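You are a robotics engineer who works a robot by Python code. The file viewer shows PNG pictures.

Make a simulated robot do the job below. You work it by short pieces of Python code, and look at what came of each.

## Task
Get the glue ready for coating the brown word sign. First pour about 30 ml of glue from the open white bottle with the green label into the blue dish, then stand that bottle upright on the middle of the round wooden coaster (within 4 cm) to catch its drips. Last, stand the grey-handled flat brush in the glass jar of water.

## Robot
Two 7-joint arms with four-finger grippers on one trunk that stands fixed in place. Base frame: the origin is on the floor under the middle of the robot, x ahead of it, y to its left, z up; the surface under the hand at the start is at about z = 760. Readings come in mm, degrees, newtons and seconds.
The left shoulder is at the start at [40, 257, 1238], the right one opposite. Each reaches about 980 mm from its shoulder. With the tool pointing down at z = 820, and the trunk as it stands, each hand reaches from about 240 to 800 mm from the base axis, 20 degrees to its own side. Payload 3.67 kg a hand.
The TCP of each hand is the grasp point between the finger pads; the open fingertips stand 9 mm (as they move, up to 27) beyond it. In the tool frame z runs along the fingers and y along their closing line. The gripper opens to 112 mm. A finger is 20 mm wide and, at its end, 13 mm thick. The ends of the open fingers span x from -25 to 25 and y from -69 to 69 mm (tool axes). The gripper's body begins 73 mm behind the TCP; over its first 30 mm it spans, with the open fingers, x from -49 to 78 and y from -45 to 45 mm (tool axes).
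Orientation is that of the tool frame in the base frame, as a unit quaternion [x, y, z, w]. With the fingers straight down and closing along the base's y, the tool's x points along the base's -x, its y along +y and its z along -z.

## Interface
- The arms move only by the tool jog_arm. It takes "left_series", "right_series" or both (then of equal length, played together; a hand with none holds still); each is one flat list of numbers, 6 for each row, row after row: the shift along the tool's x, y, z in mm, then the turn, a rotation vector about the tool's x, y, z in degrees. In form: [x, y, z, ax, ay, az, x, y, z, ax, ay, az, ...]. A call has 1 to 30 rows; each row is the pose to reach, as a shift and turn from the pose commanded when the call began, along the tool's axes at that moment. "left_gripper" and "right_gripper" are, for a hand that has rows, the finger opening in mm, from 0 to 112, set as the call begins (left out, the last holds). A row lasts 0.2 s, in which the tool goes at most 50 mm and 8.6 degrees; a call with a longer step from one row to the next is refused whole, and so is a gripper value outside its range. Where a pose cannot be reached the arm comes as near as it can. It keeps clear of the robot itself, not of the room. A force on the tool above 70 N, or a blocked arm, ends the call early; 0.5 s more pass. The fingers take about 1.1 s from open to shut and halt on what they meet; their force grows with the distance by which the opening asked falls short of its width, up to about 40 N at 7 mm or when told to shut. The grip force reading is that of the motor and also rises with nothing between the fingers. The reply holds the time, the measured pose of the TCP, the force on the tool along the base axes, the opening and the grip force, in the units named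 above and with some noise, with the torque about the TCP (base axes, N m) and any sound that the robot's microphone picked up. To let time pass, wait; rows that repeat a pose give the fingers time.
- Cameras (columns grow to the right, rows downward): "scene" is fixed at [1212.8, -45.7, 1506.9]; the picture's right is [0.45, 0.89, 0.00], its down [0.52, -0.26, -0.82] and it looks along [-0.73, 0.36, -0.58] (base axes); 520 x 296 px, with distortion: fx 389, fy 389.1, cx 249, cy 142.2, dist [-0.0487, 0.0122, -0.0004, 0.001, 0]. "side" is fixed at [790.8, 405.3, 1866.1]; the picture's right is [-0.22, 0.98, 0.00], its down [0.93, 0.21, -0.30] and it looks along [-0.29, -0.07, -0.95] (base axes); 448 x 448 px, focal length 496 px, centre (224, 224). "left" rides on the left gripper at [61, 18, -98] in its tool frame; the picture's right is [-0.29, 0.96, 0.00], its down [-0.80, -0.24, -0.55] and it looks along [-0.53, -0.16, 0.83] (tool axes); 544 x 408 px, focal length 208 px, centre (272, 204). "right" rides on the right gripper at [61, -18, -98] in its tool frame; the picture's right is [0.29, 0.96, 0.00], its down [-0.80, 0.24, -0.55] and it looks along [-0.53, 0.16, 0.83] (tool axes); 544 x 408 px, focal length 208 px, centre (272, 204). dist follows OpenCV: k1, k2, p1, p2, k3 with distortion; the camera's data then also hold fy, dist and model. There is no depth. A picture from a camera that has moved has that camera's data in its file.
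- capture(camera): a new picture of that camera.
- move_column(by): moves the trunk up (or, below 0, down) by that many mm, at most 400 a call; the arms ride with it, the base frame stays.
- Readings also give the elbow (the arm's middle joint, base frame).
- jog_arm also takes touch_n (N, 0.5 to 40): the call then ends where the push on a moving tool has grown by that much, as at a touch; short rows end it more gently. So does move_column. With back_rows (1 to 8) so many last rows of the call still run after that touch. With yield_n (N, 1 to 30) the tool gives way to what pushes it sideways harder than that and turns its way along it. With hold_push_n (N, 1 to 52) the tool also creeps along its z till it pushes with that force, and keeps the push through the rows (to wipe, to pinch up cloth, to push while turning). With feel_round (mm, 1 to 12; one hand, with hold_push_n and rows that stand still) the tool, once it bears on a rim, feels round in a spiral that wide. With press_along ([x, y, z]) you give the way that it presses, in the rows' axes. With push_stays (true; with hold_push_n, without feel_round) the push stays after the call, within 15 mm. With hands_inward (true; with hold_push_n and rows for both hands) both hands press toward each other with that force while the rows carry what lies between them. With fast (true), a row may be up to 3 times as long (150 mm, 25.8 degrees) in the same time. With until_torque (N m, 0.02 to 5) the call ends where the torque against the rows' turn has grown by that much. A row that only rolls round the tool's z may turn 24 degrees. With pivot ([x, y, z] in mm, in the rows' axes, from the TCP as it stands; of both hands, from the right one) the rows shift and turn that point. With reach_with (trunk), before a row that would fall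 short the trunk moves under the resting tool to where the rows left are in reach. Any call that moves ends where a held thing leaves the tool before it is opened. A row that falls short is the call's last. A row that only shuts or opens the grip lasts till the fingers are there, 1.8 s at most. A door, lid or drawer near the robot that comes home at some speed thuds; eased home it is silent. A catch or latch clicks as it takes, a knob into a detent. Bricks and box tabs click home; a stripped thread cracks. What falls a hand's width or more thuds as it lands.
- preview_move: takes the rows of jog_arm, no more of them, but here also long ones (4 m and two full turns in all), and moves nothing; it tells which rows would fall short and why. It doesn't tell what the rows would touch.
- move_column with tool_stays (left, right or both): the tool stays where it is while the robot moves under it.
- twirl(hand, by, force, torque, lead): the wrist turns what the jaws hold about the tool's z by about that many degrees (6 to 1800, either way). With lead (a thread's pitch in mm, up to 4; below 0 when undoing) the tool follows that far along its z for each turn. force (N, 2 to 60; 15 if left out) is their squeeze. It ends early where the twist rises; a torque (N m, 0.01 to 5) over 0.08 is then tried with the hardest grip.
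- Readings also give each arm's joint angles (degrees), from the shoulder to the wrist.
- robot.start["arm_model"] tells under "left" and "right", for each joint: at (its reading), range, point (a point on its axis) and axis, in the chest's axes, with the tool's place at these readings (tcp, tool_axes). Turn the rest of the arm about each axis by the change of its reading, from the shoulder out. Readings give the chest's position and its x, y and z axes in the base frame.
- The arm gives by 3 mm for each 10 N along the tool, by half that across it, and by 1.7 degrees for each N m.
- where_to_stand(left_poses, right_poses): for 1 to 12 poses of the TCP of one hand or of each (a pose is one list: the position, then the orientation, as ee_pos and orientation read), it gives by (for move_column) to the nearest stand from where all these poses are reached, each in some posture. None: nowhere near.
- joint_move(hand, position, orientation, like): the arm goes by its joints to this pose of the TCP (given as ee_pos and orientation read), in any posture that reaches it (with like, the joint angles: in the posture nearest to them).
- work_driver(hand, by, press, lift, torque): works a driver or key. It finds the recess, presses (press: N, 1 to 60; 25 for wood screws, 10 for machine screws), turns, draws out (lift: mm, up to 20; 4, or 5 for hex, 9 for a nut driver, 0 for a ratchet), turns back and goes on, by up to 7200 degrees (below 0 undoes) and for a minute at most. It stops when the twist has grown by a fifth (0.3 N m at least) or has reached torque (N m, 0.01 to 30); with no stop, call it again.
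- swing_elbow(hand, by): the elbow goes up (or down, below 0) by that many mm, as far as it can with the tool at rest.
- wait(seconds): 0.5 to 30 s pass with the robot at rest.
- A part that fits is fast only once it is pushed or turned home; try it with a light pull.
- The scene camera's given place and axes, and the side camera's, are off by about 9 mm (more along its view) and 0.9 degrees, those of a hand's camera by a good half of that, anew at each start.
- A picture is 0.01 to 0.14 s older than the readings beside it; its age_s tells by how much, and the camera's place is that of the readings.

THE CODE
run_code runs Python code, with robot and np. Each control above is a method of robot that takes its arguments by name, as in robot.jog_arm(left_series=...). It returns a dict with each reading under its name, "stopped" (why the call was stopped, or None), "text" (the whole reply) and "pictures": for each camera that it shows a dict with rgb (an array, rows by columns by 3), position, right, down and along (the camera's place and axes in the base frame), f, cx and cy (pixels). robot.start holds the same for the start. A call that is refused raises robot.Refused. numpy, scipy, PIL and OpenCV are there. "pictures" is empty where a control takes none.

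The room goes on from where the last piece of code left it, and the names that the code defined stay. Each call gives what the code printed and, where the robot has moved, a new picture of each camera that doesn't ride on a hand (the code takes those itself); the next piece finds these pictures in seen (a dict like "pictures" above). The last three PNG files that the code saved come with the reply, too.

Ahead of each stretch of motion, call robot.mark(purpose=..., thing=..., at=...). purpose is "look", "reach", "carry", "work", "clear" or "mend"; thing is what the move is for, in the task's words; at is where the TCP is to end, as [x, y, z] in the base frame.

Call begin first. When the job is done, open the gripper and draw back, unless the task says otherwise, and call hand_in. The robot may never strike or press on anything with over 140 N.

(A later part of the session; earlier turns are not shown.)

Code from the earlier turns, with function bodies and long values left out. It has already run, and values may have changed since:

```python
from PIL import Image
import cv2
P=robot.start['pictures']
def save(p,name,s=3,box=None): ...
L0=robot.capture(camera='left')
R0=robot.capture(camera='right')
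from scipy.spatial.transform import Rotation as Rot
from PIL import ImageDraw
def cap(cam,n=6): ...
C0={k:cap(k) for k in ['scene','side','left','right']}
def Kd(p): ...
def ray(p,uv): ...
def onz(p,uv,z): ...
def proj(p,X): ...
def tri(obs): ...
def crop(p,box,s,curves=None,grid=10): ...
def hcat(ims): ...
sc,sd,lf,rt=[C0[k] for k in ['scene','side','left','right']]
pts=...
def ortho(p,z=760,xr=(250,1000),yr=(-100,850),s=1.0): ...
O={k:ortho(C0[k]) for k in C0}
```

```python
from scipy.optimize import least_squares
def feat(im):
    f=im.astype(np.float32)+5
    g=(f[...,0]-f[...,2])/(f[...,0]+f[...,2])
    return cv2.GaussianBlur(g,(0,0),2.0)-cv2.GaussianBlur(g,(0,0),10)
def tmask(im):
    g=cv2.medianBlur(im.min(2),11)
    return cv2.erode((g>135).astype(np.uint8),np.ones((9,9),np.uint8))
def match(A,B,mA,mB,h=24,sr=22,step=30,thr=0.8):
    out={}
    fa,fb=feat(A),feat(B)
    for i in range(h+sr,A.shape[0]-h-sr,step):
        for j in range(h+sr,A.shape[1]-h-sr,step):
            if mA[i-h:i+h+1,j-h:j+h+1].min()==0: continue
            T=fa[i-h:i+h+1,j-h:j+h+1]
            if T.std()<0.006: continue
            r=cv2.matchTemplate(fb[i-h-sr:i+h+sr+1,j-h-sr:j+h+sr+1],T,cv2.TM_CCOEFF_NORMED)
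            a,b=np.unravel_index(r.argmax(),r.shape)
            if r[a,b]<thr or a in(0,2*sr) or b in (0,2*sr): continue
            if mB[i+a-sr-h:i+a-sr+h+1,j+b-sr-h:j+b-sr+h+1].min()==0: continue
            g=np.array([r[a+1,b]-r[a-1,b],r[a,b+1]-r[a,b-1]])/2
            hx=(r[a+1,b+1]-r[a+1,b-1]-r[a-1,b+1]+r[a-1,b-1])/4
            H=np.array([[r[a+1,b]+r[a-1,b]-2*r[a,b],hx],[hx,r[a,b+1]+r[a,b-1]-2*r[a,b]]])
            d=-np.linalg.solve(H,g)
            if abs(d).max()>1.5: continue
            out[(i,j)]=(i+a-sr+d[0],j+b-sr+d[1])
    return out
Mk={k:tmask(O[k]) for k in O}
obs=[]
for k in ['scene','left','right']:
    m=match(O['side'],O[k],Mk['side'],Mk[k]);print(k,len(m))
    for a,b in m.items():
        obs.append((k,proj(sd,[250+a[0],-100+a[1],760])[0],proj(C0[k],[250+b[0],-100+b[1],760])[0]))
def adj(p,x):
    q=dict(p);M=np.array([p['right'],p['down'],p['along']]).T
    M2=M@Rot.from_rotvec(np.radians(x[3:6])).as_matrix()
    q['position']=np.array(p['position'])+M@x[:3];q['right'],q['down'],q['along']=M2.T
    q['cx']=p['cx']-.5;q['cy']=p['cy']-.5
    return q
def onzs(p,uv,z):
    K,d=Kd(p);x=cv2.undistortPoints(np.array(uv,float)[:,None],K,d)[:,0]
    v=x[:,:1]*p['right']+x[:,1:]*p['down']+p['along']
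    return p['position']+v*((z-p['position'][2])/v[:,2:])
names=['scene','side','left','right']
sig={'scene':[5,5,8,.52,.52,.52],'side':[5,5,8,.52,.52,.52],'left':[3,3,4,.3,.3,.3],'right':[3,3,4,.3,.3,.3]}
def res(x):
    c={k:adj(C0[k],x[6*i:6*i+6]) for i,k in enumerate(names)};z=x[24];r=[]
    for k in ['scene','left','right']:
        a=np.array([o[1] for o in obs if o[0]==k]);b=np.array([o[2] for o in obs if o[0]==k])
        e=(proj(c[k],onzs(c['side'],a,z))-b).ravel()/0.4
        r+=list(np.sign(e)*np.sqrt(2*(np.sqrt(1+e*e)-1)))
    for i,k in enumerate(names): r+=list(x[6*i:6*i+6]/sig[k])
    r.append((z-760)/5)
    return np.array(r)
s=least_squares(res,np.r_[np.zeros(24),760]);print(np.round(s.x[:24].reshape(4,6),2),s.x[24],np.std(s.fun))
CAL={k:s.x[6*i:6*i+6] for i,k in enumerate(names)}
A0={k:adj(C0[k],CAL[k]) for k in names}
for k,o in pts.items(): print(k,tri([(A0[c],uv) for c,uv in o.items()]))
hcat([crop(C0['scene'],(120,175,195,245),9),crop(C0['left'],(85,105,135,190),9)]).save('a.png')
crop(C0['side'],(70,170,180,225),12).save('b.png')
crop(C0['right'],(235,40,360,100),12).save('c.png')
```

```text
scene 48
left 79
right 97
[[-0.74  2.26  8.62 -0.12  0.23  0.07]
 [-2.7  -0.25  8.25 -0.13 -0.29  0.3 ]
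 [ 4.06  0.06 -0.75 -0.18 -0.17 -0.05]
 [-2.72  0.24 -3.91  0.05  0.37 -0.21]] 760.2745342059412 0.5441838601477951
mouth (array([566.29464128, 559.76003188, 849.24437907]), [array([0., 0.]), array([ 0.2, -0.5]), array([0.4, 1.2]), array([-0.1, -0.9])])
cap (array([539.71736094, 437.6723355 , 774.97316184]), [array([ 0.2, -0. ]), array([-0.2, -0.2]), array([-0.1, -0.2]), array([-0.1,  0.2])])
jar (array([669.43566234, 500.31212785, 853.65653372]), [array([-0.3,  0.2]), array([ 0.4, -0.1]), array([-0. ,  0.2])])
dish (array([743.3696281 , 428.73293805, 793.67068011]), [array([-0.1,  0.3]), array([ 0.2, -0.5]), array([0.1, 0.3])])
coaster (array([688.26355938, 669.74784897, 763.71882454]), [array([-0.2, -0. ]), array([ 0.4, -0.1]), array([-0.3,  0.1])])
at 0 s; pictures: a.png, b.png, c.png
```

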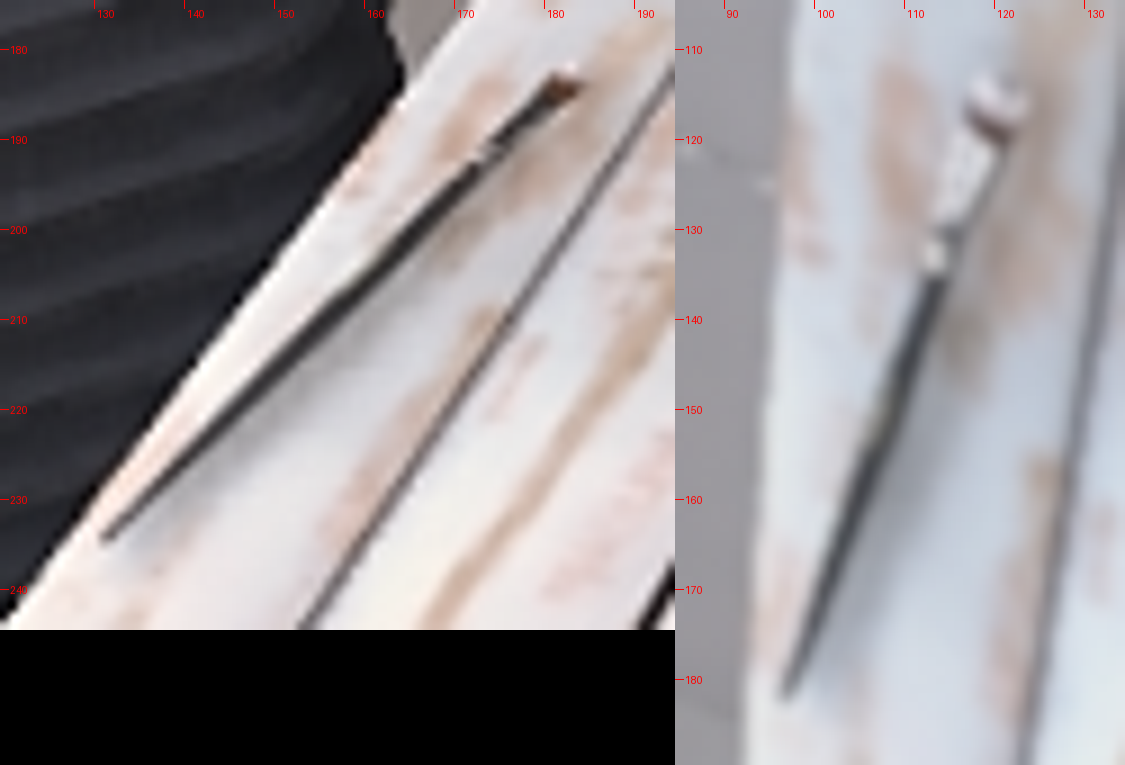

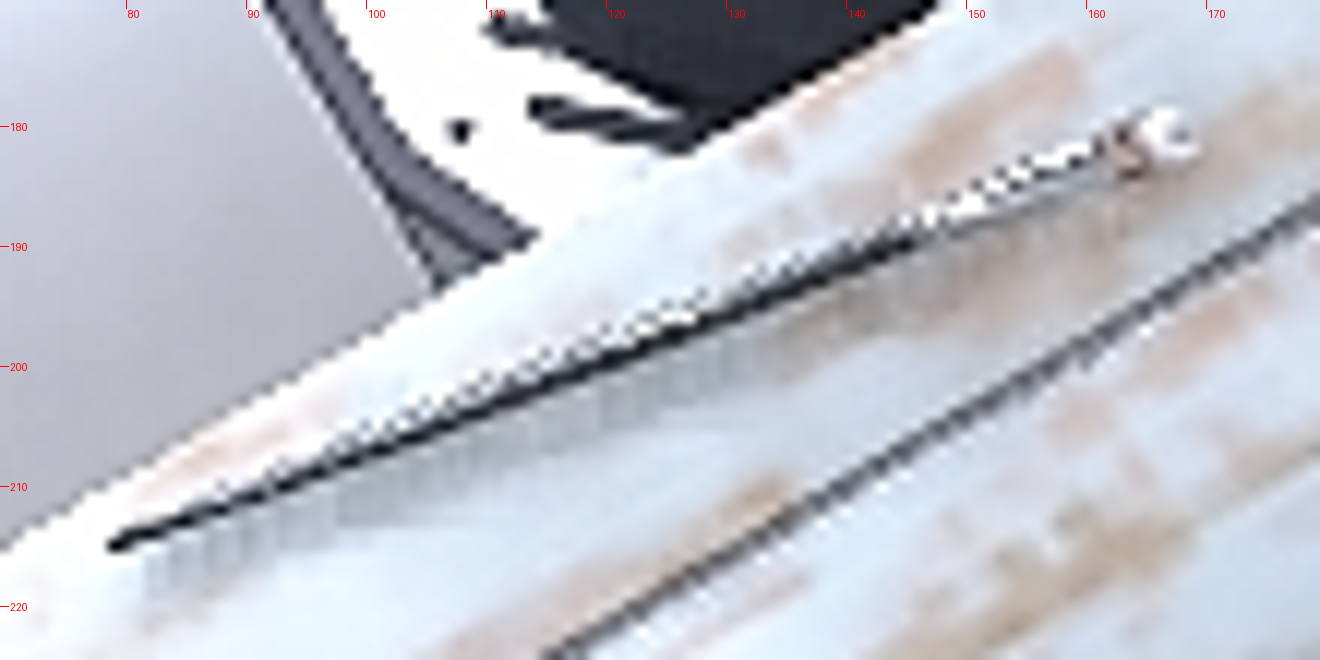

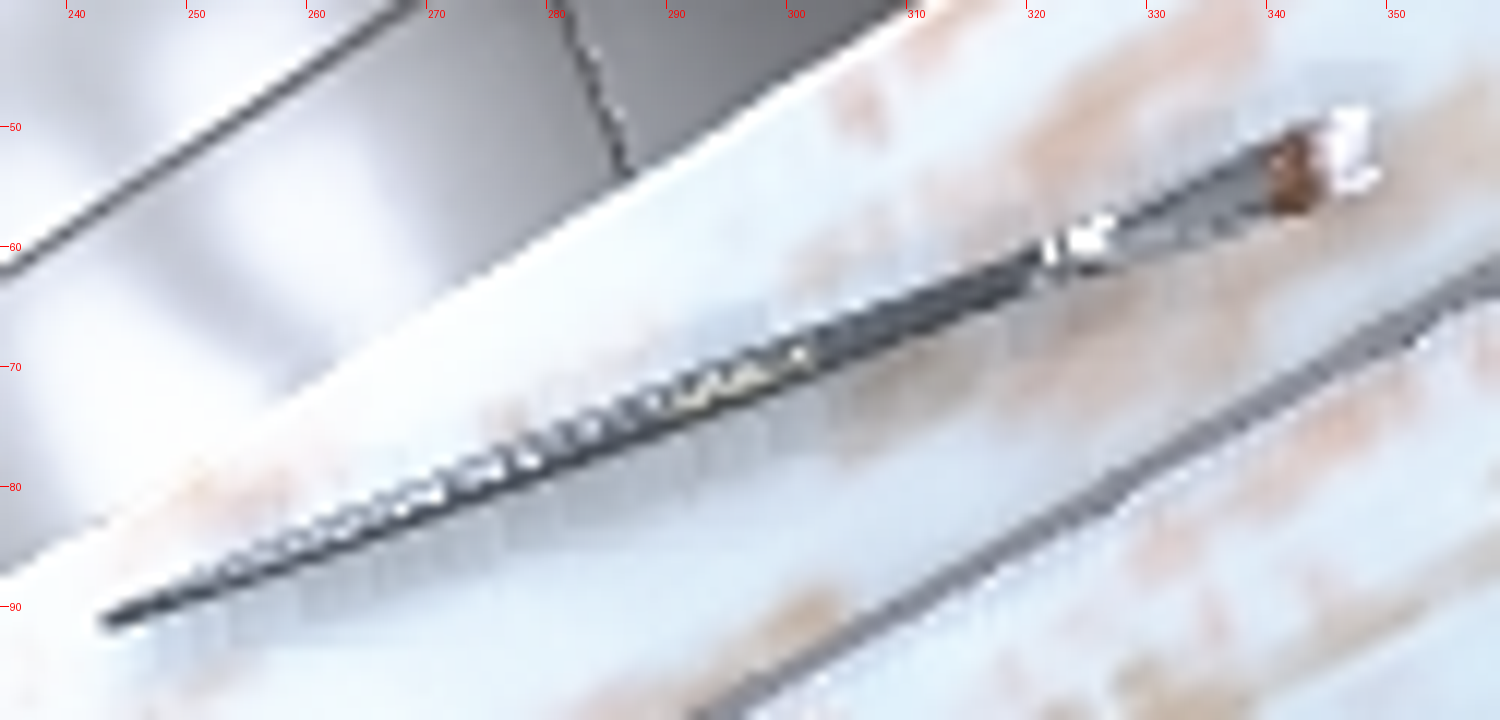

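```python
pts2={'tail':{'scene':(131,234.6),'side':(78.6,215),'left':(96.6,182.3),'right':(243,91.3)},
'tip':{'scene':(184.8,181.3),'side':(168.5,180.4),'left':(121.5,113.8),'right':(349,51.3)},
'ferr':{'scene':(172,193.2),'side':(145.3,188.6),'left':(113,135.3),'right':(321,61.8)},
'bris':{'scene':(180.7,185.4),'left':(119,119.5),'right':(340.3,54.4)}}
for k,o in pts2.items(): print(k,tri([(A0[c],uv) for c,uv in o.items()]))
def circ(c,r,n=48):
    t=np.linspace(0,2*np.pi,n);return np.array(c)+np.c_[r*np.cos(t),r*np.sin(t),0*t]
bx,by=566,559.8
cur=[circ([bx,by,760],23),circ([bx,by,815],23),circ([bx,by,850],13),circ([669.4,500.3,853.6],36),circ([669.4,500.3,760],39),circ([743.4,428.7,793.7],44),circ([688.3,669.7,764],45)]
hcat([crop(A0['scene'],(320,148,355,195),18,cur[:3],5),crop(A0['right'],(428,170,478,212),18,cur[:3],5)]).save('a.png')
hcat([crop(A0['side'],(300,270,340,310),18,cur[:3],5),crop(A0['left'],(290,128,325,168),18,cur[:3],5)]).save('b.png')
hcat([crop(A0['side'],(215,255,395,395),5,cur[3:]),crop(A0['scene'],(280,140,420,260),6,cur[3:])]).save('c.png')
```

```text
tail (array([506.21831647, -12.33034956, 764.62757134]), [array([-0.,  0.]), array([-0.1, -0. ]), array([-0. , -0.1]), array([0.1, 0. ])])
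tip (array([377.26014267, 171.33256788, 764.18131789]), [array([-0.2,  0.3]), array([ 0.1, -0.2]), array([-0.2, -0. ]), array([0.4, 0.3])])
ferr (array([410.95322282, 123.60116497, 768.27406366]), [array([-0. , -0.3]), array([-0., -0.]), array([-0.1, -0.6]), array([-0.7,  0.9])])
bris (array([386.23348607, 156.65192891, 762.60760196]), [array([0., 0.]), array([-0.,  0.]), array([ 0. , -0.1])])
at 0 s; pictures: a.png, b.png, c.png
```

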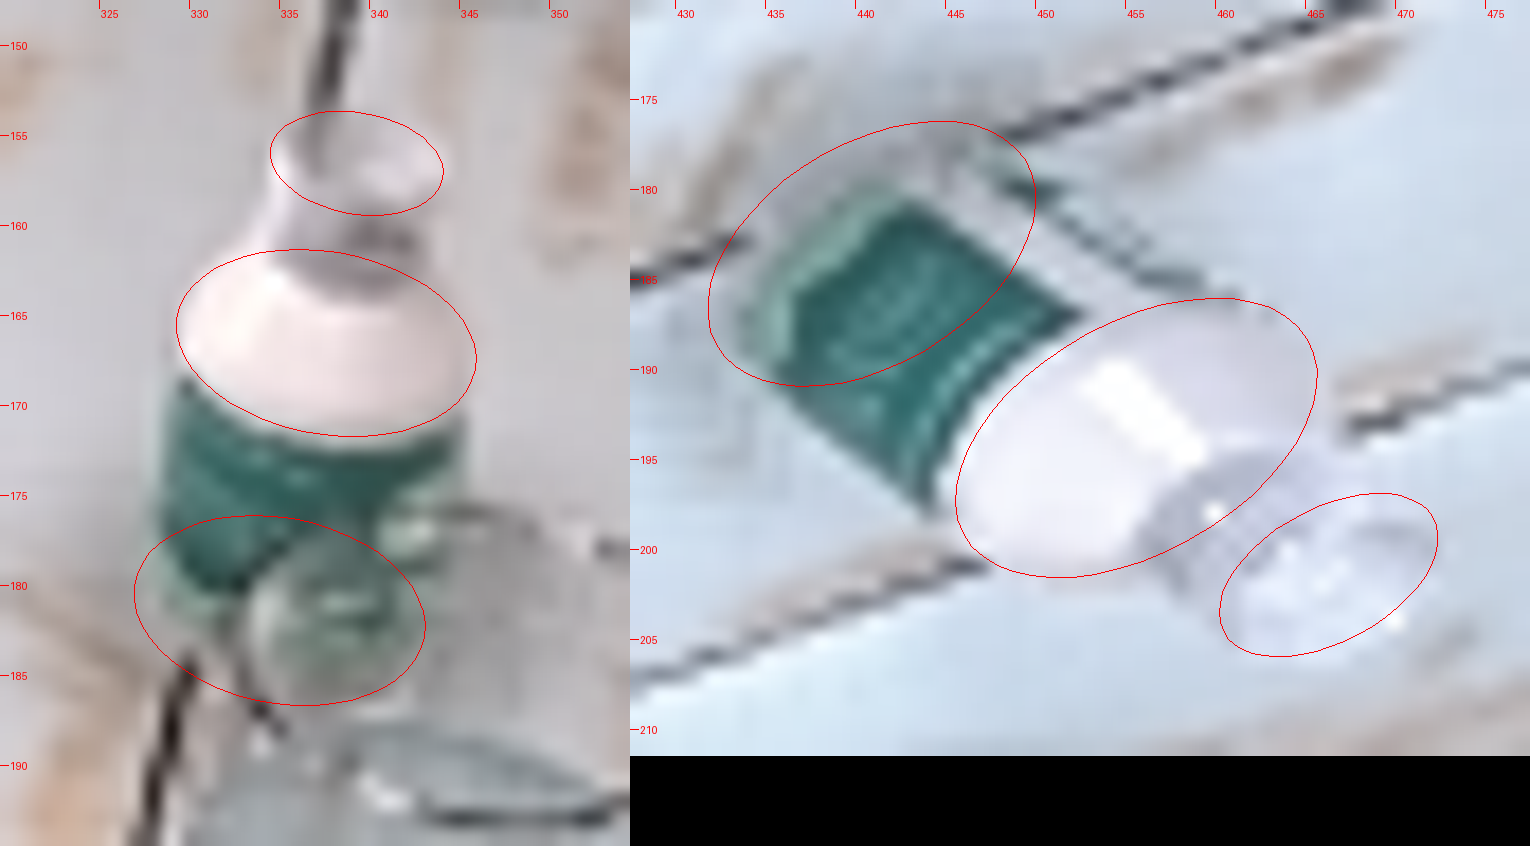

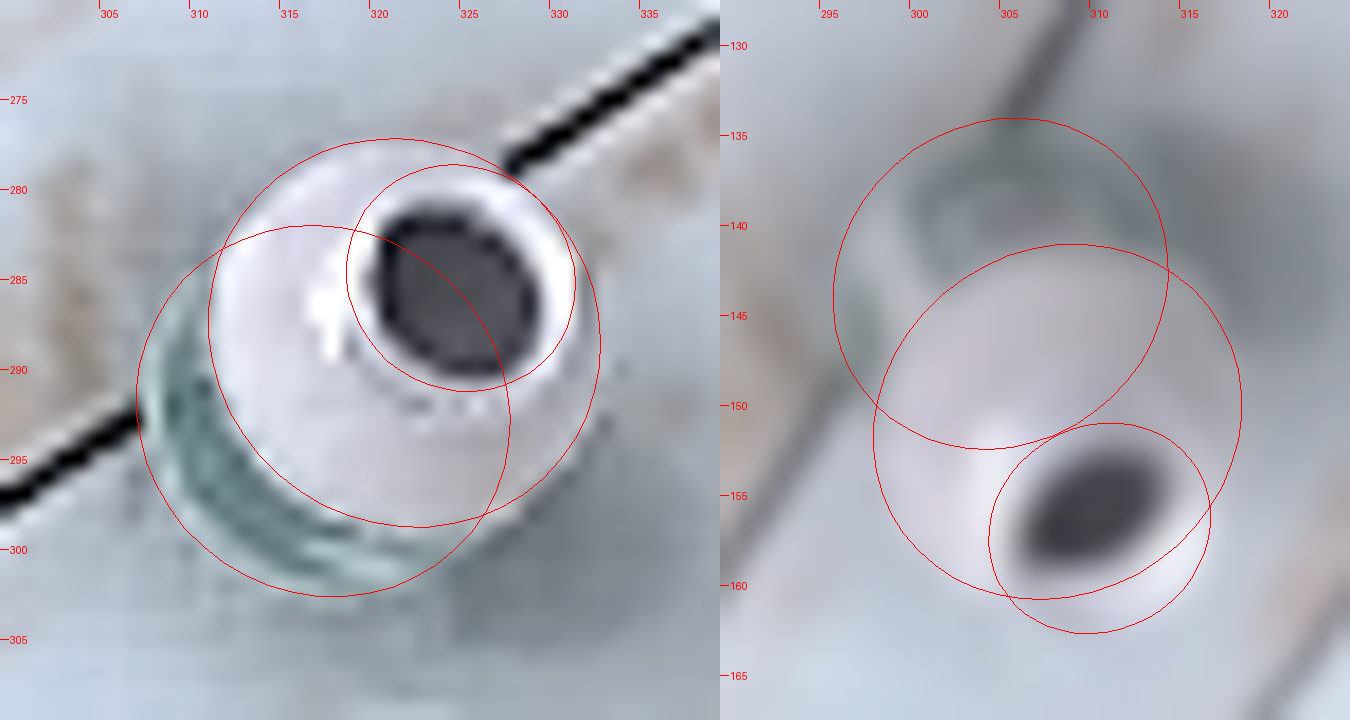

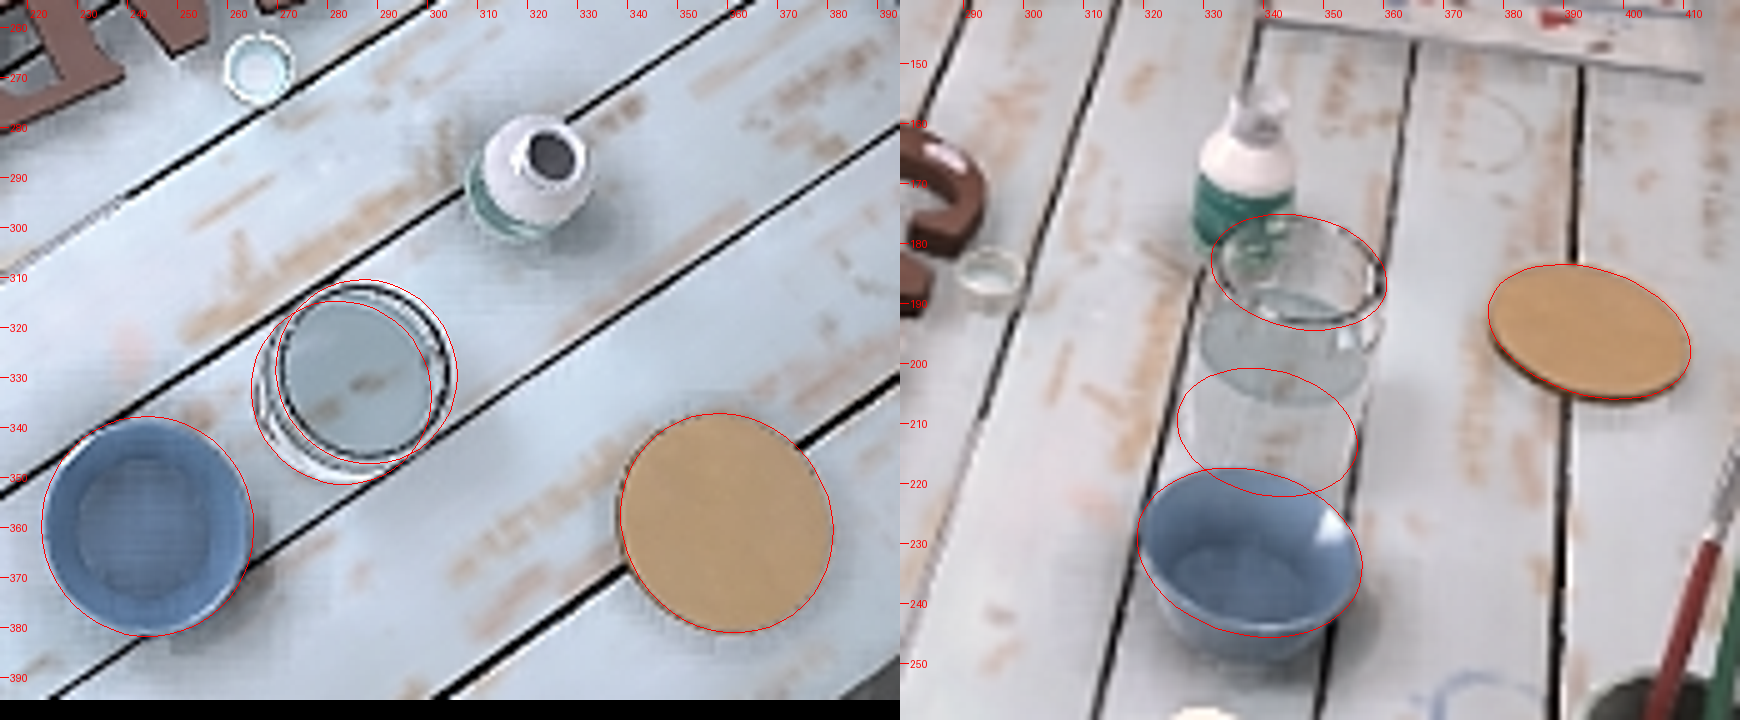

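```python
AM=robot.start['arm_model']['left']
CH=np.array(robot.start['chest position']);CA=np.array(robot.start['chest axes']).T
lo,hi=np.array(AM['range']).T
def fk(q,dz=0):
    R=np.eye(3);t=np.zeros(3);P=[]
    for i in range(7):
        a=np.array(AM['axis'][i]);a=a/np.linalg.norm(a);p=np.array(AM['point'][i])
        P.append(CA@(R@p+t)+CH+[0,0,dz])
        Ri=Rot.from_rotvec(a*np.radians(q[i]-AM['at'][i])).as_matrix()
        t=R@(p-Ri@p)+t;R=R@Ri
    return CA@(R@np.array(AM['tcp'])+t)+CH+[0,0,dz],CA@R@np.array(AM['tool_axes']).T,P
q0=np.array(robot.start['left_joint angles'])
print(fk(q0)[:2])
def ik(p,R,qs,dz=0,w=0.02):
    def f(q):
        a,B,_=fk(q,dz)
        return np.r_[a-p,3*np.degrees(Rot.from_matrix(B@R.T).as_rotvec()),w*(q-qs)]
    s=least_squares(f,np.clip(qs,lo+1.1,hi-1.1),bounds=(lo+1,hi-1))
    return s.x,np.linalg.norm(s.fun[:6])
def Rz(a):return Rot.from_euler('z',a,degrees=True).as_matrix()
def Ry(a):return Rot.from_euler('y',a,degrees=True).as_matrix()
def Rup(az,pitch): # camera up
    return Rz(az)@Ry(pitch)@np.array([[0,0,1],[0,-1,0],[1,0,0.]]).T
def tiltR(azp,t): return Rz(azp)@Ry(t)@Rz(-azp)
np.set_printoptions(precision=1,suppress=True,linewidth=150)
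G=np.array([566,559.8,800.]);D=np.array([743.4,428.7,793.7])
def pourpose(azh,azp,t,lip,pitch=25):
    T=tiltR(azp,t);l=Rz(azp)@np.array([13,0,50.])
    return np.array(lip)-T@l,T@Rup(azh,pitch)
for seed in [[20,50,-20,100,94,-30,-150],[20,50,-20,100,94,-30,160],[20,50,-20,100,-86,30,20],[0,20,0,100,0,-30,-90],[0,20,0,100,0,30,90]]:
    q,e=ik(G,Rup(20,25),np.array(seed,float));print('grasp',q,round(e,1),fk(q)[2][3])
    for azh,azp in [(20,60),(30,75)]:
        qq=q
        for t in [0,30,60,80,100]:
            p,R=pourpose(azh,azp,t,D+[0,0,30+max(0,70-t)])
            qq,e=ik(p,R,qq);print('   ',azh,azp,t,qq,round(e,1),fk(qq)[2][3],fk(qq)[2][5])
```

```text
(array([ 440.61664172,  503.14962836, 1177.2495888 ]), array([[-1.00003126e+00,  7.09779492e-04,  1.58855352e-03],
       [ 6.77194505e-04,  1.00000834e+00,  9.34494076e-04],
       [-1.58770708e-03,  9.35984362e-04, -1.00003983e+00]]))
grasp [ -13.8   19.9   18.1   99.3    9.9  -27.1 -165.7] 0.0 [ -8.8 385.5 913.9]
    20 60 0 [  13.7    3.8    8.7   85.   -15.4  -35.7 -161.4] 0.0 [153.8 284.5 906. ] [548.3 348.8 937.4]
    20 60 30 [  19.8    3.6   14.1   83.9    7.4  -60.3 -165.1] 0.0 [187.9 286.2 919.8] [570.4 387.1 984.9]
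    20 60 60 [  30.4    4.9   22.6   71.5   21.7  -80.5 -162.1] 0.0 [242.1 299.  952.8] [ 608.9  453.8 1000. ]
    20 60 80 [  39.7    8.2   28.3   56.4   28.7  -90.7 -158.6] 0.0 [282.3 322.  990.9] [638.7 505.4 995.5]
    20 60 100 [  52.9   15.5   32.9   30.3   33.5  -95.7 -156.3] 0.0 [ 322.4  367.7 1059. ] [667.7 555.6 980.3]
    30 75 0 [  16.7   -1.8    9.9   82.1  -34.7  -38.8 -146.7] 0.0 [171.4 251.2 911.4] [566.2 315.8 937.4]
    30 75 30 [  21.1   -2.5   16.2   83.2   -5.5  -56.2 -154.5] 0.0 [195.  250.4 921.9] [577.3 356.9 979. ]
    30 75 60 [  28.9   -1.9   27.    75.8   14.   -72.6 -154.5] 0.0 [234.8 259.3 944.7] [596.1 427.2 989.7]
    30 75 80 [  35.4    0.5   34.7   66.5   24.   -82.4 -151.6] 0.0 [265.1 278.2 968. ] [610.5 481.  983.9]
    30 75 100 [  42.7    5.    42.1   53.2   32.1  -90.3 -147.4] 0.0 [293.4 308.9 999.1] [624.4 533.  968.7]
grasp [  1.9  75.  -41.   99.3 152.9  38.1 113.8] 0.0 [  67.7  590.4 1128.1]
    20 60 0 [ 13.3  17.9  -5.4  84.9 163.   39.1  39.6] 1.4 [148.  361.7 919.8] [548.3 347.1 936.1]
    20 60 30 [ 36.6 -22.   46.7  82.2 163.   60.2 -11.6] 12.8 [257.3 146.6 983.4] [583.8 378.9 993.9]
    20 60 60 [ 51.7 -17.3  65.6  71.5 163.   81.6  -9.4] 0.0 [ 318.1  179.9 1035.8] [ 608.8  453.7 1000. ]
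    20 60 80 [ 58.2  -7.5  71.8  56.5 163.   93.    0.1] 0.0 [ 344.7  240.8 1061.8] [638.6 505.3 995.5]
    20 60 100 [ 64.4   7.9  79.3  30.4 163.   97.4  11.8] 0.0 [ 352.4  336.2 1095.7] [667.6 555.5 980.4]
    30 75 0 [ 27.5  38.1 -39.3  82.1 163.   55.7  78.2] 0.0 [195.3 457.3 993.8] [566.1 315.8 937.3]
    30 75 30 [ 32.  -22.   41.5  83.1 163.   52.3   2. ] 0.7 [237.4 144.7 968.6] [577.8 356.1 979.3]
    30 75 60 [ 51.9 -22.   68.6  75.1 163.   72.4  -2.2] 2.3 [ 312.5  152.8 1040.2] [598.9 428.9 990.7]
    30 75 80 [ 59.7 -15.3  79.9  66.5 163.   84.    2.9] 0.0 [ 342.7  194.8 1068.5] [610.4 480.9 983.9]
    30 75 100 [ 64.8  -5.2  89.3  53.2 163.   93.2  11.3] 0.0 [ 359.4  257.1 1089.1] [624.4 532.9 968.8]
grasp [ -10.4   11.2   24.1   99.3 -163.    29.1   -2.9] 0.0 [  7.1 337.4 896.8]
    20 60 0 [  25.1  -22.    43.7   83.6 -163.    27.9  -51.4] 25.0 [202.7 145.5 946. ] [533.6 369.1 910.4]
    20 60 30 [  18.    20.    -2.1   83.9 -163.    57.2   31.6] 0.1 [172.8 375.3 934.3] [570.3 387.1 984.8]
    20 60 60 [  27.    18.1    5.8   71.5 -142.1   74.5   28.7] 0.0 [219.4 368.9 956.6] [608.8 453.7 999.9]
    20 60 80 [  36.    18.2   10.7   56.5 -132.5   85.    28.8] 0.0 [260.6 372.  988.9] [638.6 505.3 995.5]
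    20 60 100 [  50.5   20.6   14.4   30.4 -126.8   92.3   27.3] 0.0 [ 311.3  387.6 1055.4] [667.6 555.5 980.4]
    30 75 0 [  24.7  -22.    42.5   80.2 -163.    17.3  -48.2] 42.9 [201.2 145.  945.4] [541.1 350.7 891.6]
    30 75 30 [  27.5   40.1  -33.    83.2 -163.    52.2   72.5] 0.2 [ 193.1  469.4 1002.8] [577.2 357.1 979. ]
    30 75 60 [  27.1   37.6  -22.1   75.8 -128.7   53.1   58.5] 0.0 [196.6 461.1 997.8] [596.  427.1 989.7]
    30 75 80 [  29.2   34.   -14.1   66.5 -110.1   60.2   49.9] 0.0 [211.2 446.4 995.7] [610.4 480.9 983.9]
    30 75 100 [ 34.4  30.5  -7.3  53.2 -96.7  70.3  45.3] 0.0 [ 238.2  431.2 1005.1] [624.3 532.9 968.7]
grasp [ -19.    47.4   -0.1   99.3  -14.8  -28.3 -110.8] 0.0 [  -7.4  515.2 1003.4]
    20 60 0 [  15.9   29.6  -17.9   85.   -14.9  -42.  -125.8] 0.0 [154.2 421.3 948.5] [548.3 348.8 937.4]
    20 60 30 [  19.7   30.6  -13.6   83.9   22.6  -54.  -137.5] 0.0 [172.4 428.7 960.8] [570.4 387.  984.9]
    20 60 60 [  27.    27.    -5.4   71.5   48.   -69.1 -145.3] 0.0 [211.  413.2 972.9] [ 608.9  453.8 1000. ]
    20 60 80 [  35.4   25.    -0.8   56.4   59.2  -80.1 -147.6] 0.0 [250.7 404.6 997.7] [638.7 505.4 995.5]
    20 60 100 [  50.    24.1    2.5   30.3   65.5  -89.6 -151.1] 0.0 [ 305.8  401.2 1057.6] [667.7 555.6 980.3]
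    30 75 0 [  18.1   22.6  -16.3   82.1  -25.9  -50.  -119.9] 0.0 [171.1 383.4 936.8] [566.2 315.8 937.4]
    30 75 30 [  19.5   22.2   -9.1   83.2    7.5  -55.8 -128. ] 0.0 [179.1 384.5 940.9] [577.3 356.9 979. ]
    30 75 60 [  23.4   19.6    1.4   75.8   35.3  -64.3 -135.3] 0.0 [200.8 374.9 947.9] [596.1 427.2 989.7]
    30 75 80 [  28.4   18.3    8.6   66.5   49.6  -72.3 -137.8] 0.0 [225.5 371.4 961.6] [610.5 481.  983.9]
    30 75 100 [  35.3   18.3   15.2   53.2   60.6  -80.6 -138.2] 0.0 [256.5 374.8 986.7] [624.4 533.  968.7]
grasp [ -0.9  -4.8  37.4  99.3  25.6 -35.2 148. ] 0.0 [ 60.  246.4 886.6]
    20 60 0 [ 23.9 -20.5  36.7  85.   -8.5 -30.6 156.2] 0.0 [199.5 151.2 942.2] [548.3 348.9 937.4]
    20 60 30 [ 32.9 -20.1  43.7  83.9  -9.  -60.  167.3] 0.0 [242.6 156.9 967.7] [570.4 387.1 984.9]
    20 60 60 [ 51.2 -17.1  64.8  71.5 -16.3 -81.8 171. ] 0.0 [ 316.8  181.2 1033.5] [608.9 453.8 999.9]
    20 60 80 [ 69.8  -9.   93.5  56.4 -37.8 -88.3 171. ] 0.0 [ 369.5  233.4 1115.1] [638.7 505.4 995.5]
    20 60 100 [ 88.   11.9 146.   43.7 -85.9 -81.1 171. ] 17.0 [ 378.8  346.6 1200. ] [646.5 549.  980.7]
    30 75 0 [ 25.4 -22.   36.9  83.  -23.3 -27.3 171. ] 11.6 [206.2 142.8 949. ] [559.9 331.1 936.3]
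    30 75 30 [ 34.  -22.   46.2  82.6 -10.4 -53.4 171. ] 16.6 [245.3 146.4 973.8] [572.8 377.6 973.5]
    30 75 60 [ 58.4 -22.   78.6  73.4 -21.7 -72.  171. ] 8.7 [ 330.7  154.3 1067.1] [600.9 439.4 987.2]
    30 75 80 [ 75.1 -14.6 104.9  66.5 -37.3 -78.  171. ] 0.0 [ 373.9  198.2 1141.2] [610.5 481.  983.8]
    30 75 100 [ 91.1   8.1 146.   55.  -72.9 -74.4 171. ] 4.4 [ 385.6  324.1 1219. ] [619.5 531.1 967.6]
at 0 s; pictures: none, as the robot has not moved
```

```python
PITCH=20;AZ=15
def box(x,y,z,s=6):
    g=[np.linspace(a,b,max(2,int((b-a)/s)+1)) for a,b in (x,y,z)]
    return np.array(np.meshgrid(*g)).reshape(3,-1).T
def handpts(w):
    P=[box((-49,78),(-45,45),(-130,-73)),box((-55,55),(-55,55),(-270,-130),12)]
    for s in(1,-1):
        for b in [box((-25,25),(w/2,w/2+14),(-20,27),4),box((-28,28),(w/2,w/2+29),(-40,-8),4),box((-25,25),(20,52),(-80,-30))]:
            P.append(b*[1,s,1])
    return np.vstack(P)
J=np.array([669.4,500.3,855.])
def dcyl(P,c,r,top):
    dr=np.hypot(P[:,0]-c[0],P[:,1]-c[1])-r;dz=P[:,2]-top
    return np.where((dr<0)&(dz<0),np.maximum(dr,dz),np.hypot(np.maximum(dr,0),np.maximum(dz,0))).min()
def clear(P): return np.array([dcyl(P,J,40,856),dcyl(P,D,44,795),dcyl(P,[850,328],27,860),P[:,2].min()-760,(1035-P[:,:2]@[.68,.73]).min()])
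BP=np.vstack([circ([0,0,z],r,24) for z,r in [(0,23),(15,23),(30,23),(45,23),(58,23),(66,19),(75,13),(90,13)]])-[0,0,40]
Rg=Rup(AZ,PITCH);pg=G-6*Rg[:,2];ppre=pg-75*Rg[:,2]+[0,0,8]
qpre,e=ik(ppre,Rg,np.array([-20,42,0,112,0,-30,-125.]));print(ppre,qpre,e,fk(qpre)[2][3])
H=handpts(112)
for s_ in np.linspace(0,1,11):
    p,R,Pj=fk(q0+(qpre-q0)*s_);print(p,R[:,2]*10,clear(p+H@R.T),round(dcyl(p+H@R.T,G,23,850)))
H=handpts(46)
for azh,azp in [(40,65),(45,70),(45,60)]:
    qq=qpre
    for t,lz in [(0,900),(30,875),(50,850),(60,840),(75,832),(90,828),(105,828)]:
        T=tiltR(azp,t);lip=np.r_[D[:2],lz]-10*Rz(azp)[:,0];c=lip-T@Rz(azp)@[13,0,50.];R=T@Rup(azh,PITCH);p=c-6*R[:,2]
        qq,e=ik(p,R,qq);print(azh,azp,t,qq,round(e,1),clear(p+H@R.T),clear(c+BP@T.T))
```

```text
[492.5 540.1 835.7] [ -35.8   34.8   17.   112.5   -9.7  -18.8 -128.4] 0.004968848421440121 [-100.9  464.6  990.9]
[ 440.6  503.1 1177.2] [  0.   0. -10.] [340.1 425.3 471.4 390.1 287. ] 310
[ 493.5  494.7 1131.1] [ 1.4  0.3 -9.9] [274.4 363.9 411.1 336.7 251.9] 260
[ 538.3  488.  1086.9] [ 2.9  0.5 -9.6] [224.2 305.8 356.8 282.8 228.1] 216
[ 573.6  484.  1045.7] [ 4.2  0.7 -9. ] [171.8 251.4 311.3 231.  212.7] 165
[ 598.2  483.9 1007.6] [ 5.4  0.9 -8.3] [117.8 202.2 272.4 184.2 196.5] 114
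[610.9 488.2 972.7] [ 6.5  1.2 -7.5] [ 73.7 162.3 243.2 144.8 189.6] 67
[611.2 496.6 940.7] [ 7.4  1.5 -6.6] [ 42.7 139.8 224.9 107.6 194.5] 27
[598.9 508.  911.3] [ 8.   1.9 -5.7] [ 44.4 142.9 220.6  75.6 210.7] -1
[574.3 520.5 884.3] [ 8.5  2.2 -4.8] [ 35.7 126.6 236.   54.1 219. ] -20
[538.4 531.9 859.3] [ 8.8  2.4 -4. ] [ 45.8 133.2 273.9  43.7 221.4] 12
[492.5 540.1 835.7] [ 9.1  2.4 -3.4] [ 87.5 171.8 315.8  43.  240.1] 47
40 65 0 [  16.5    5.9   -4.4   80.8  -50.   -50.4 -117.7] 0.0 [ 24.2  24.3  69.2  59.3 205.8] [ 49.6  15.   91.1  50.  215.4]
40 65 30 [  21.1    3.1    3.9   84.9  -17.5  -66.5 -135.3] 0.0 [ 28.4   6.   68.2  38.7 225.4] [ 58.5   2.4  89.3  32.1 225.3]
40 65 50 [  27.     2.    11.6   80.2   -2.8  -77.7 -140.1] 0.0 [ 32.6   4.1  67.   28.4 228.9] [ 58.4  10.4  89.3  24.5 225.1]
40 65 60 [  30.8    2.2   15.7   75.9    3.2  -83.3 -141.4] 0.0 [ 31.1   1.2  66.7  28.6 214. ] [ 57.6  13.9  89.3  26.4 224.8]
40 65 75 [  37.5    3.6   21.8   67.    10.8  -91.2 -142. ] 0.0 [ 24.8   1.   66.7  36.  192. ] [ 56.5  17.2  89.3  39.1 224.1]
40 65 90 [  45.3    6.8   27.5   53.8   17.   -97.3 -141.7] 0.0 [  9.1   6.7  66.7  39.7 150.8] [ 54.9  23.   89.4  58.  222. ]
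40 65 105 [  56.    13.2   32.2   32.    21.6  -99.3 -141.8] 0.0 [-1.9 17.7 66.8 49.4 91.5] [ 53.4  31.6  89.4  66.6 217.7]
45 70 0 [  19.1    5.    -5.8   77.4  -53.9  -55.2 -112.9] 0.0 [ 28.2  24.3  64.7  59.3 208.2] [ 51.3  15.   89.2  50.  214.7]
45 70 30 [  22.9    1.4    3.8   82.5  -22.8  -67.6 -129.9] 0.0 [ 32.4   6.   64.4  38.7 225.9] [ 61.2   2.6  84.7  32.2 224.6]
45 70 50 [  28.1    0.1   12.1   79.    -7.4  -77.3 -135.4] 0.0 [ 37.5   4.1  62.9  28.4 226.6] [ 60.   10.6  84.8  24.6 224.2]
45 70 60 [  31.6    0.2   16.5   75.4   -0.9  -82.3 -136.9] 0.0 [ 36.9   1.2  63.   28.6 212.1] [ 59.3  14.   84.7  26.5 223.9]
45 70 75 [  37.6    1.6   23.2   67.7    7.4  -89.7 -138. ] 0.0 [ 24.8   1.   63.4  36.  190.9] [ 58.   17.4  84.7  39.2 222.9]
45 70 90 [  44.7    4.7   29.6   56.3   14.3  -95.8 -138. ] 0.0 [  9.1   6.7  63.3  39.7 157.6] [ 56.3  23.2  84.7  58.2 220.7]
45 70 105 [  53.3   10.4   35.3   38.6   19.8  -98.9 -137.8] 0.0 [ -5.2  17.7  63.6  49.4 100.2] [ 54.4  31.8  84.9  66.8 216.7]
45 60 0 [  18.4    5.1   -5.6   78.3  -53.7  -55.2 -113.2] 0.0 [ 25.6  24.3  68.7  59.3 209.4] [ 47.8  15.   93.1  50.  216. ]
45 60 30 [  23.7    1.3    3.8   82.3  -23.5  -71.4 -133.9] 0.0 [ 28.   10.8  68.4  41.4 228.9] [ 55.6   2.4  92.7  32.1 225.9]
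45 60 50 [  30.7    0.4   11.7   76.4  -10.3  -83.2 -140.1] 0.0 [ 30.8   9.6  66.9  32.5 225.9] [ 56.7  10.4  93.   24.5 225.8]
45 60 60 [  35.2    0.9   15.8   71.2   -5.   -88.8 -141.8] 0.0 [ 31.1   6.2  66.7  33.3 211.2] [ 56.   13.9  93.1  26.4 225.6]
45 60 75 [  43.1    3.    21.8   60.     1.7  -96.4 -143.1] 0.0 [ 25.9   5.6  66.4  40.2 187.6] [ 54.9  17.2  93.1  39.1 225.2]
45 60 90 [  53.2    7.8   27.1   42.1    6.9 -100.8 -143.5] 0.0 [ 19.8  11.8  66.5  44.1 134.9] [ 53.8  23.   92.9  58.  223.3]
45 60 105 [  68.6   17.4   30.6    9.9   10.   -95.8 -144.3] 9.5 [11.6 22.2 67.3 53.6 72.8] [ 52.4  31.6  92.7  66.6 218.6]
at 0 s; pictures: none, as the robot has not moved
```

```python
from scipy.spatial.transform import Slerp
CMD={'p':np.array(robot.start['left_ee_pos'],float),'R':Rot.from_quat(robot.start['left_orientation']).as_matrix()}
def rows(poses):
    out=[]
    for p,R in poses:
        out+=list(CMD['R'].T@(np.array(p)-CMD['p']))+list(np.degrees(Rot.from_matrix(CMD['R'].T@R).as_rotvec()))
    return [float(v) for v in out]
def steps(poses):
    ps=[(CMD['p'],CMD['R'])]+list(poses)
    return max(np.linalg.norm(a[0]-b[0]) for a,b in zip(ps,ps[1:])),max(np.degrees(Rot.from_matrix(a[1].T@b[1]).magnitude()) for a,b in zip(ps,ps[1:]))
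LOG=[]
def go(poses,grip=None,**kw):
    if grip is not None: kw['left_gripper']=grip
    r=robot.jog_arm(left_series=rows(poses),**kw)
    pm=np.array(r['left_ee_pos']);Rm=Rot.from_quat(r['left_orientation']).as_matrix()
    if r['stopped']: CMD['p'],CMD['R']=pm,Rm
    else: CMD['p'],CMD['R']=np.array(poses[-1][0],float),poses[-1][1]
    LOG.append(r)
    print('t',r['t'],'stop',r['stopped'],'pos',pm,'err',pm-poses[-1][0],np.degrees(Rot.from_matrix(Rm@poses[-1][1].T).as_rotvec()),'F',r['left_force'],'w',r['left_gripper_width'],r['left_grip_force'],'q',r['left_joint angles'])
    return r
def ease(n,a=0.2):
    t=(np.arange(n)+.5)/n;v=np.minimum(1,np.minimum(t,1-t)/a);return np.cumsum(v)/v.sum()
rv=Rot.from_matrix(CMD['R'].T@Rg).as_rotvec();print(np.degrees(rv),np.degrees(np.linalg.norm(rv)))
path=[(CMD['p']+(ppre-CMD['p'])*s_+np.array([35,8,0])*np.sin(np.pi*s_)*(1-s_)*2,CMD['R']@Rot.from_rotvec(rv*s_).as_matrix()) for s_ in ease(25,.15)]
print(steps(path))
qq=q0;H=handpts(80)
for p,R in path[::2]:
    qq,e=ik(p,R,qq);print(p,qq,round(e,1),clear(p+H@R.T),round(dcyl(p+H@R.T,G,23,850)))
print(robot.preview_move(left_series=rows(path))['text'])
```

```text
[-96.   12.7 136.8] 167.62209108312177
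(np.float64(18.716568325592224), np.float64(7.881916508610776))
[ 447.   506.  1171.4] [  51.3   84.5  -27.8  106.8   93.1 -114.    19.9] 0.0 [329.9 417.4 467.7 383.7 284.9] 303
[ 459.6  510.1 1154.4] [  57.3   82.8  -36.1  107.    87.2 -114.    12.8] 0.0 [308.1 396.4 451.4 362.  278.4] 286
[ 478.9  516.7 1123.7] [  56.6   80.1  -39.8  108.4   76.  -113.1    0.5] 0.0 [270.6 361.4 427.1 323.1 260.7] 253
[ 493.2  522.2 1092. ] [  54.9   79.5  -43.9  111.3   65.5 -109.5  -11. ] 0.0 [235.7 330.6 409.8 283.8 251.9] 213
[ 501.6  526.3 1060.2] [  52.1   80.7  -48.1  115.3   55.5 -103.9  -20.7] 0.0 [206.3 305.7 391.2 246.2 249.3] 176
[ 504.5  529.3 1028.4] [ 48.5  83.  -52.4 119.7  45.2 -96.9 -28.6] 0.0 [180.  281.8 366.7 210.7 242.9] 142
[503.3 531.2 996.7] [ 44.3  86.  -57.  123.6  33.8 -88.9 -34.7] 0.0 [150.7 253.6 346.6 177.6 244.3] 113
[499.4 532.6 964.9] [ 39.6  88.9 -61.7 126.1  20.8 -80.4 -39.3] 0.0 [123.1 227.2 331.2 146.9 252.2] 89
[494.8 533.8 933.1] [ 34.7  91.1 -66.5 126.5   6.1 -71.9 -42.3] 0.0 [100.9 205.7 325.3 118.5 264.3] 71
[491.1 535.2 901.4] [ 30.3  92.1 -70.8 124.4  -9.6 -63.8 -44.1] 0.0 [ 91.4 190.9 325.5  92.3 271.3] 49
[489.9 537.1 869.6] [ 26.8  91.8 -74.2 119.8 -25.8 -56.  -44.7] 0.0 [ 91.  184.2 329.1  67.8 259.9] 38
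[491.4 539.3 844.2] [ 24.7  90.7 -76.2 114.5 -39.  -49.9 -44.1] 0.0 [ 88.9 182.  326.7  49.1 251.3] 34
[492.5 540.1 835.7] [ 24.2  90.2 -76.7 112.5 -43.5 -47.9 -43.7] 0.0 [ 90.2 179.8 326.6  43.  248.6] 35
every row is in reach
at 0 s; pictures: scene, side
```

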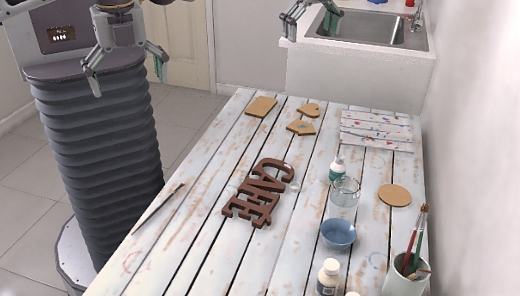

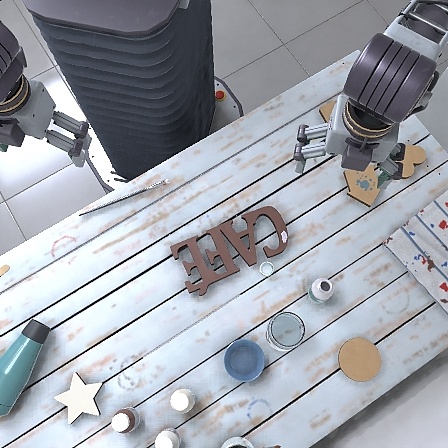

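```python
REF={k:cap(k,16) for k in ['scene','side']}
robot.mark(purpose='reach',thing='open white glue bottle with the green label',at=[float(v) for v in pg])
r=go(path,grip=80)
def look(k,n=6): return adj(cap(k,n),CAL[k])
L1=look('left');print(r['text'])
bc=[circ([bx,by,760],23),circ([bx,by,815],23),circ([bx,by,850],13),circ([669.4,500.3,853.6],34),circ(D,43),circ([688.3,669.7,764],45)]
crop(L1,(0,0,544,408),3,bc,50).save('a.png')
crop(L1,(190,40,350,240),6,None,20).save('b.png')
```

```text
t 5.9 stop None pos [494.5 539.3 837.4] err [ 2.  -0.8  1.7] [-0.2 -0.2  0.1] F [0.0, -0.4, -0.3] w 79.9 0.2 q [18.0, 91.1, -70.6, 113.9, -43.4, -48.8, -43.5]
t: 5.9
left_ee_pos: [494.5, 539.3, 837.4]
left_orientation: [0.811, 0.109, 0.57, -0.074]
left_force: [0.0, -0.4, -0.3]
left_ft_torque: [0.02, 0.0, -0.02]
left_gripper_width: 79.9
left_grip_force: 0.2
left_joint angles: [18.0, 91.1, -70.6, 113.9, -43.4, -48.8, -43.5]
left_elbow: [58.1, 609.0, 1217.0]
right_ee_pos: [504.5, 51.3, 1168.5]
right_orientation: [0.0, 1.0, -0.001, 0.0]
right_force: [-0.1, -0.1, -0.3]
right_ft_torque: [-0.01, -0.02, 0.01]
right_gripper_width: 112.3
right_grip_force: 0.1
right_joint angles: [95.0, 15.0, -74.5, 91.0, -84.8, 106.6, -102.7]
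right_elbow: [386.1, -316.7, 1276.8]
left joints allow a turn about the tool's z of: [120.0, -210.0]
trunk travel left (down, up): [-360.0, 154.0]
chest position: [4.8, 2.8, 1236.0]
chest axes: [[1.0, 0.0, -0.0038], [0.0, 1.0, -0.0022], [0.0038, 0.0022, 1.0]]
at 6 s; pictures: scene, side, a.png, b.png
```

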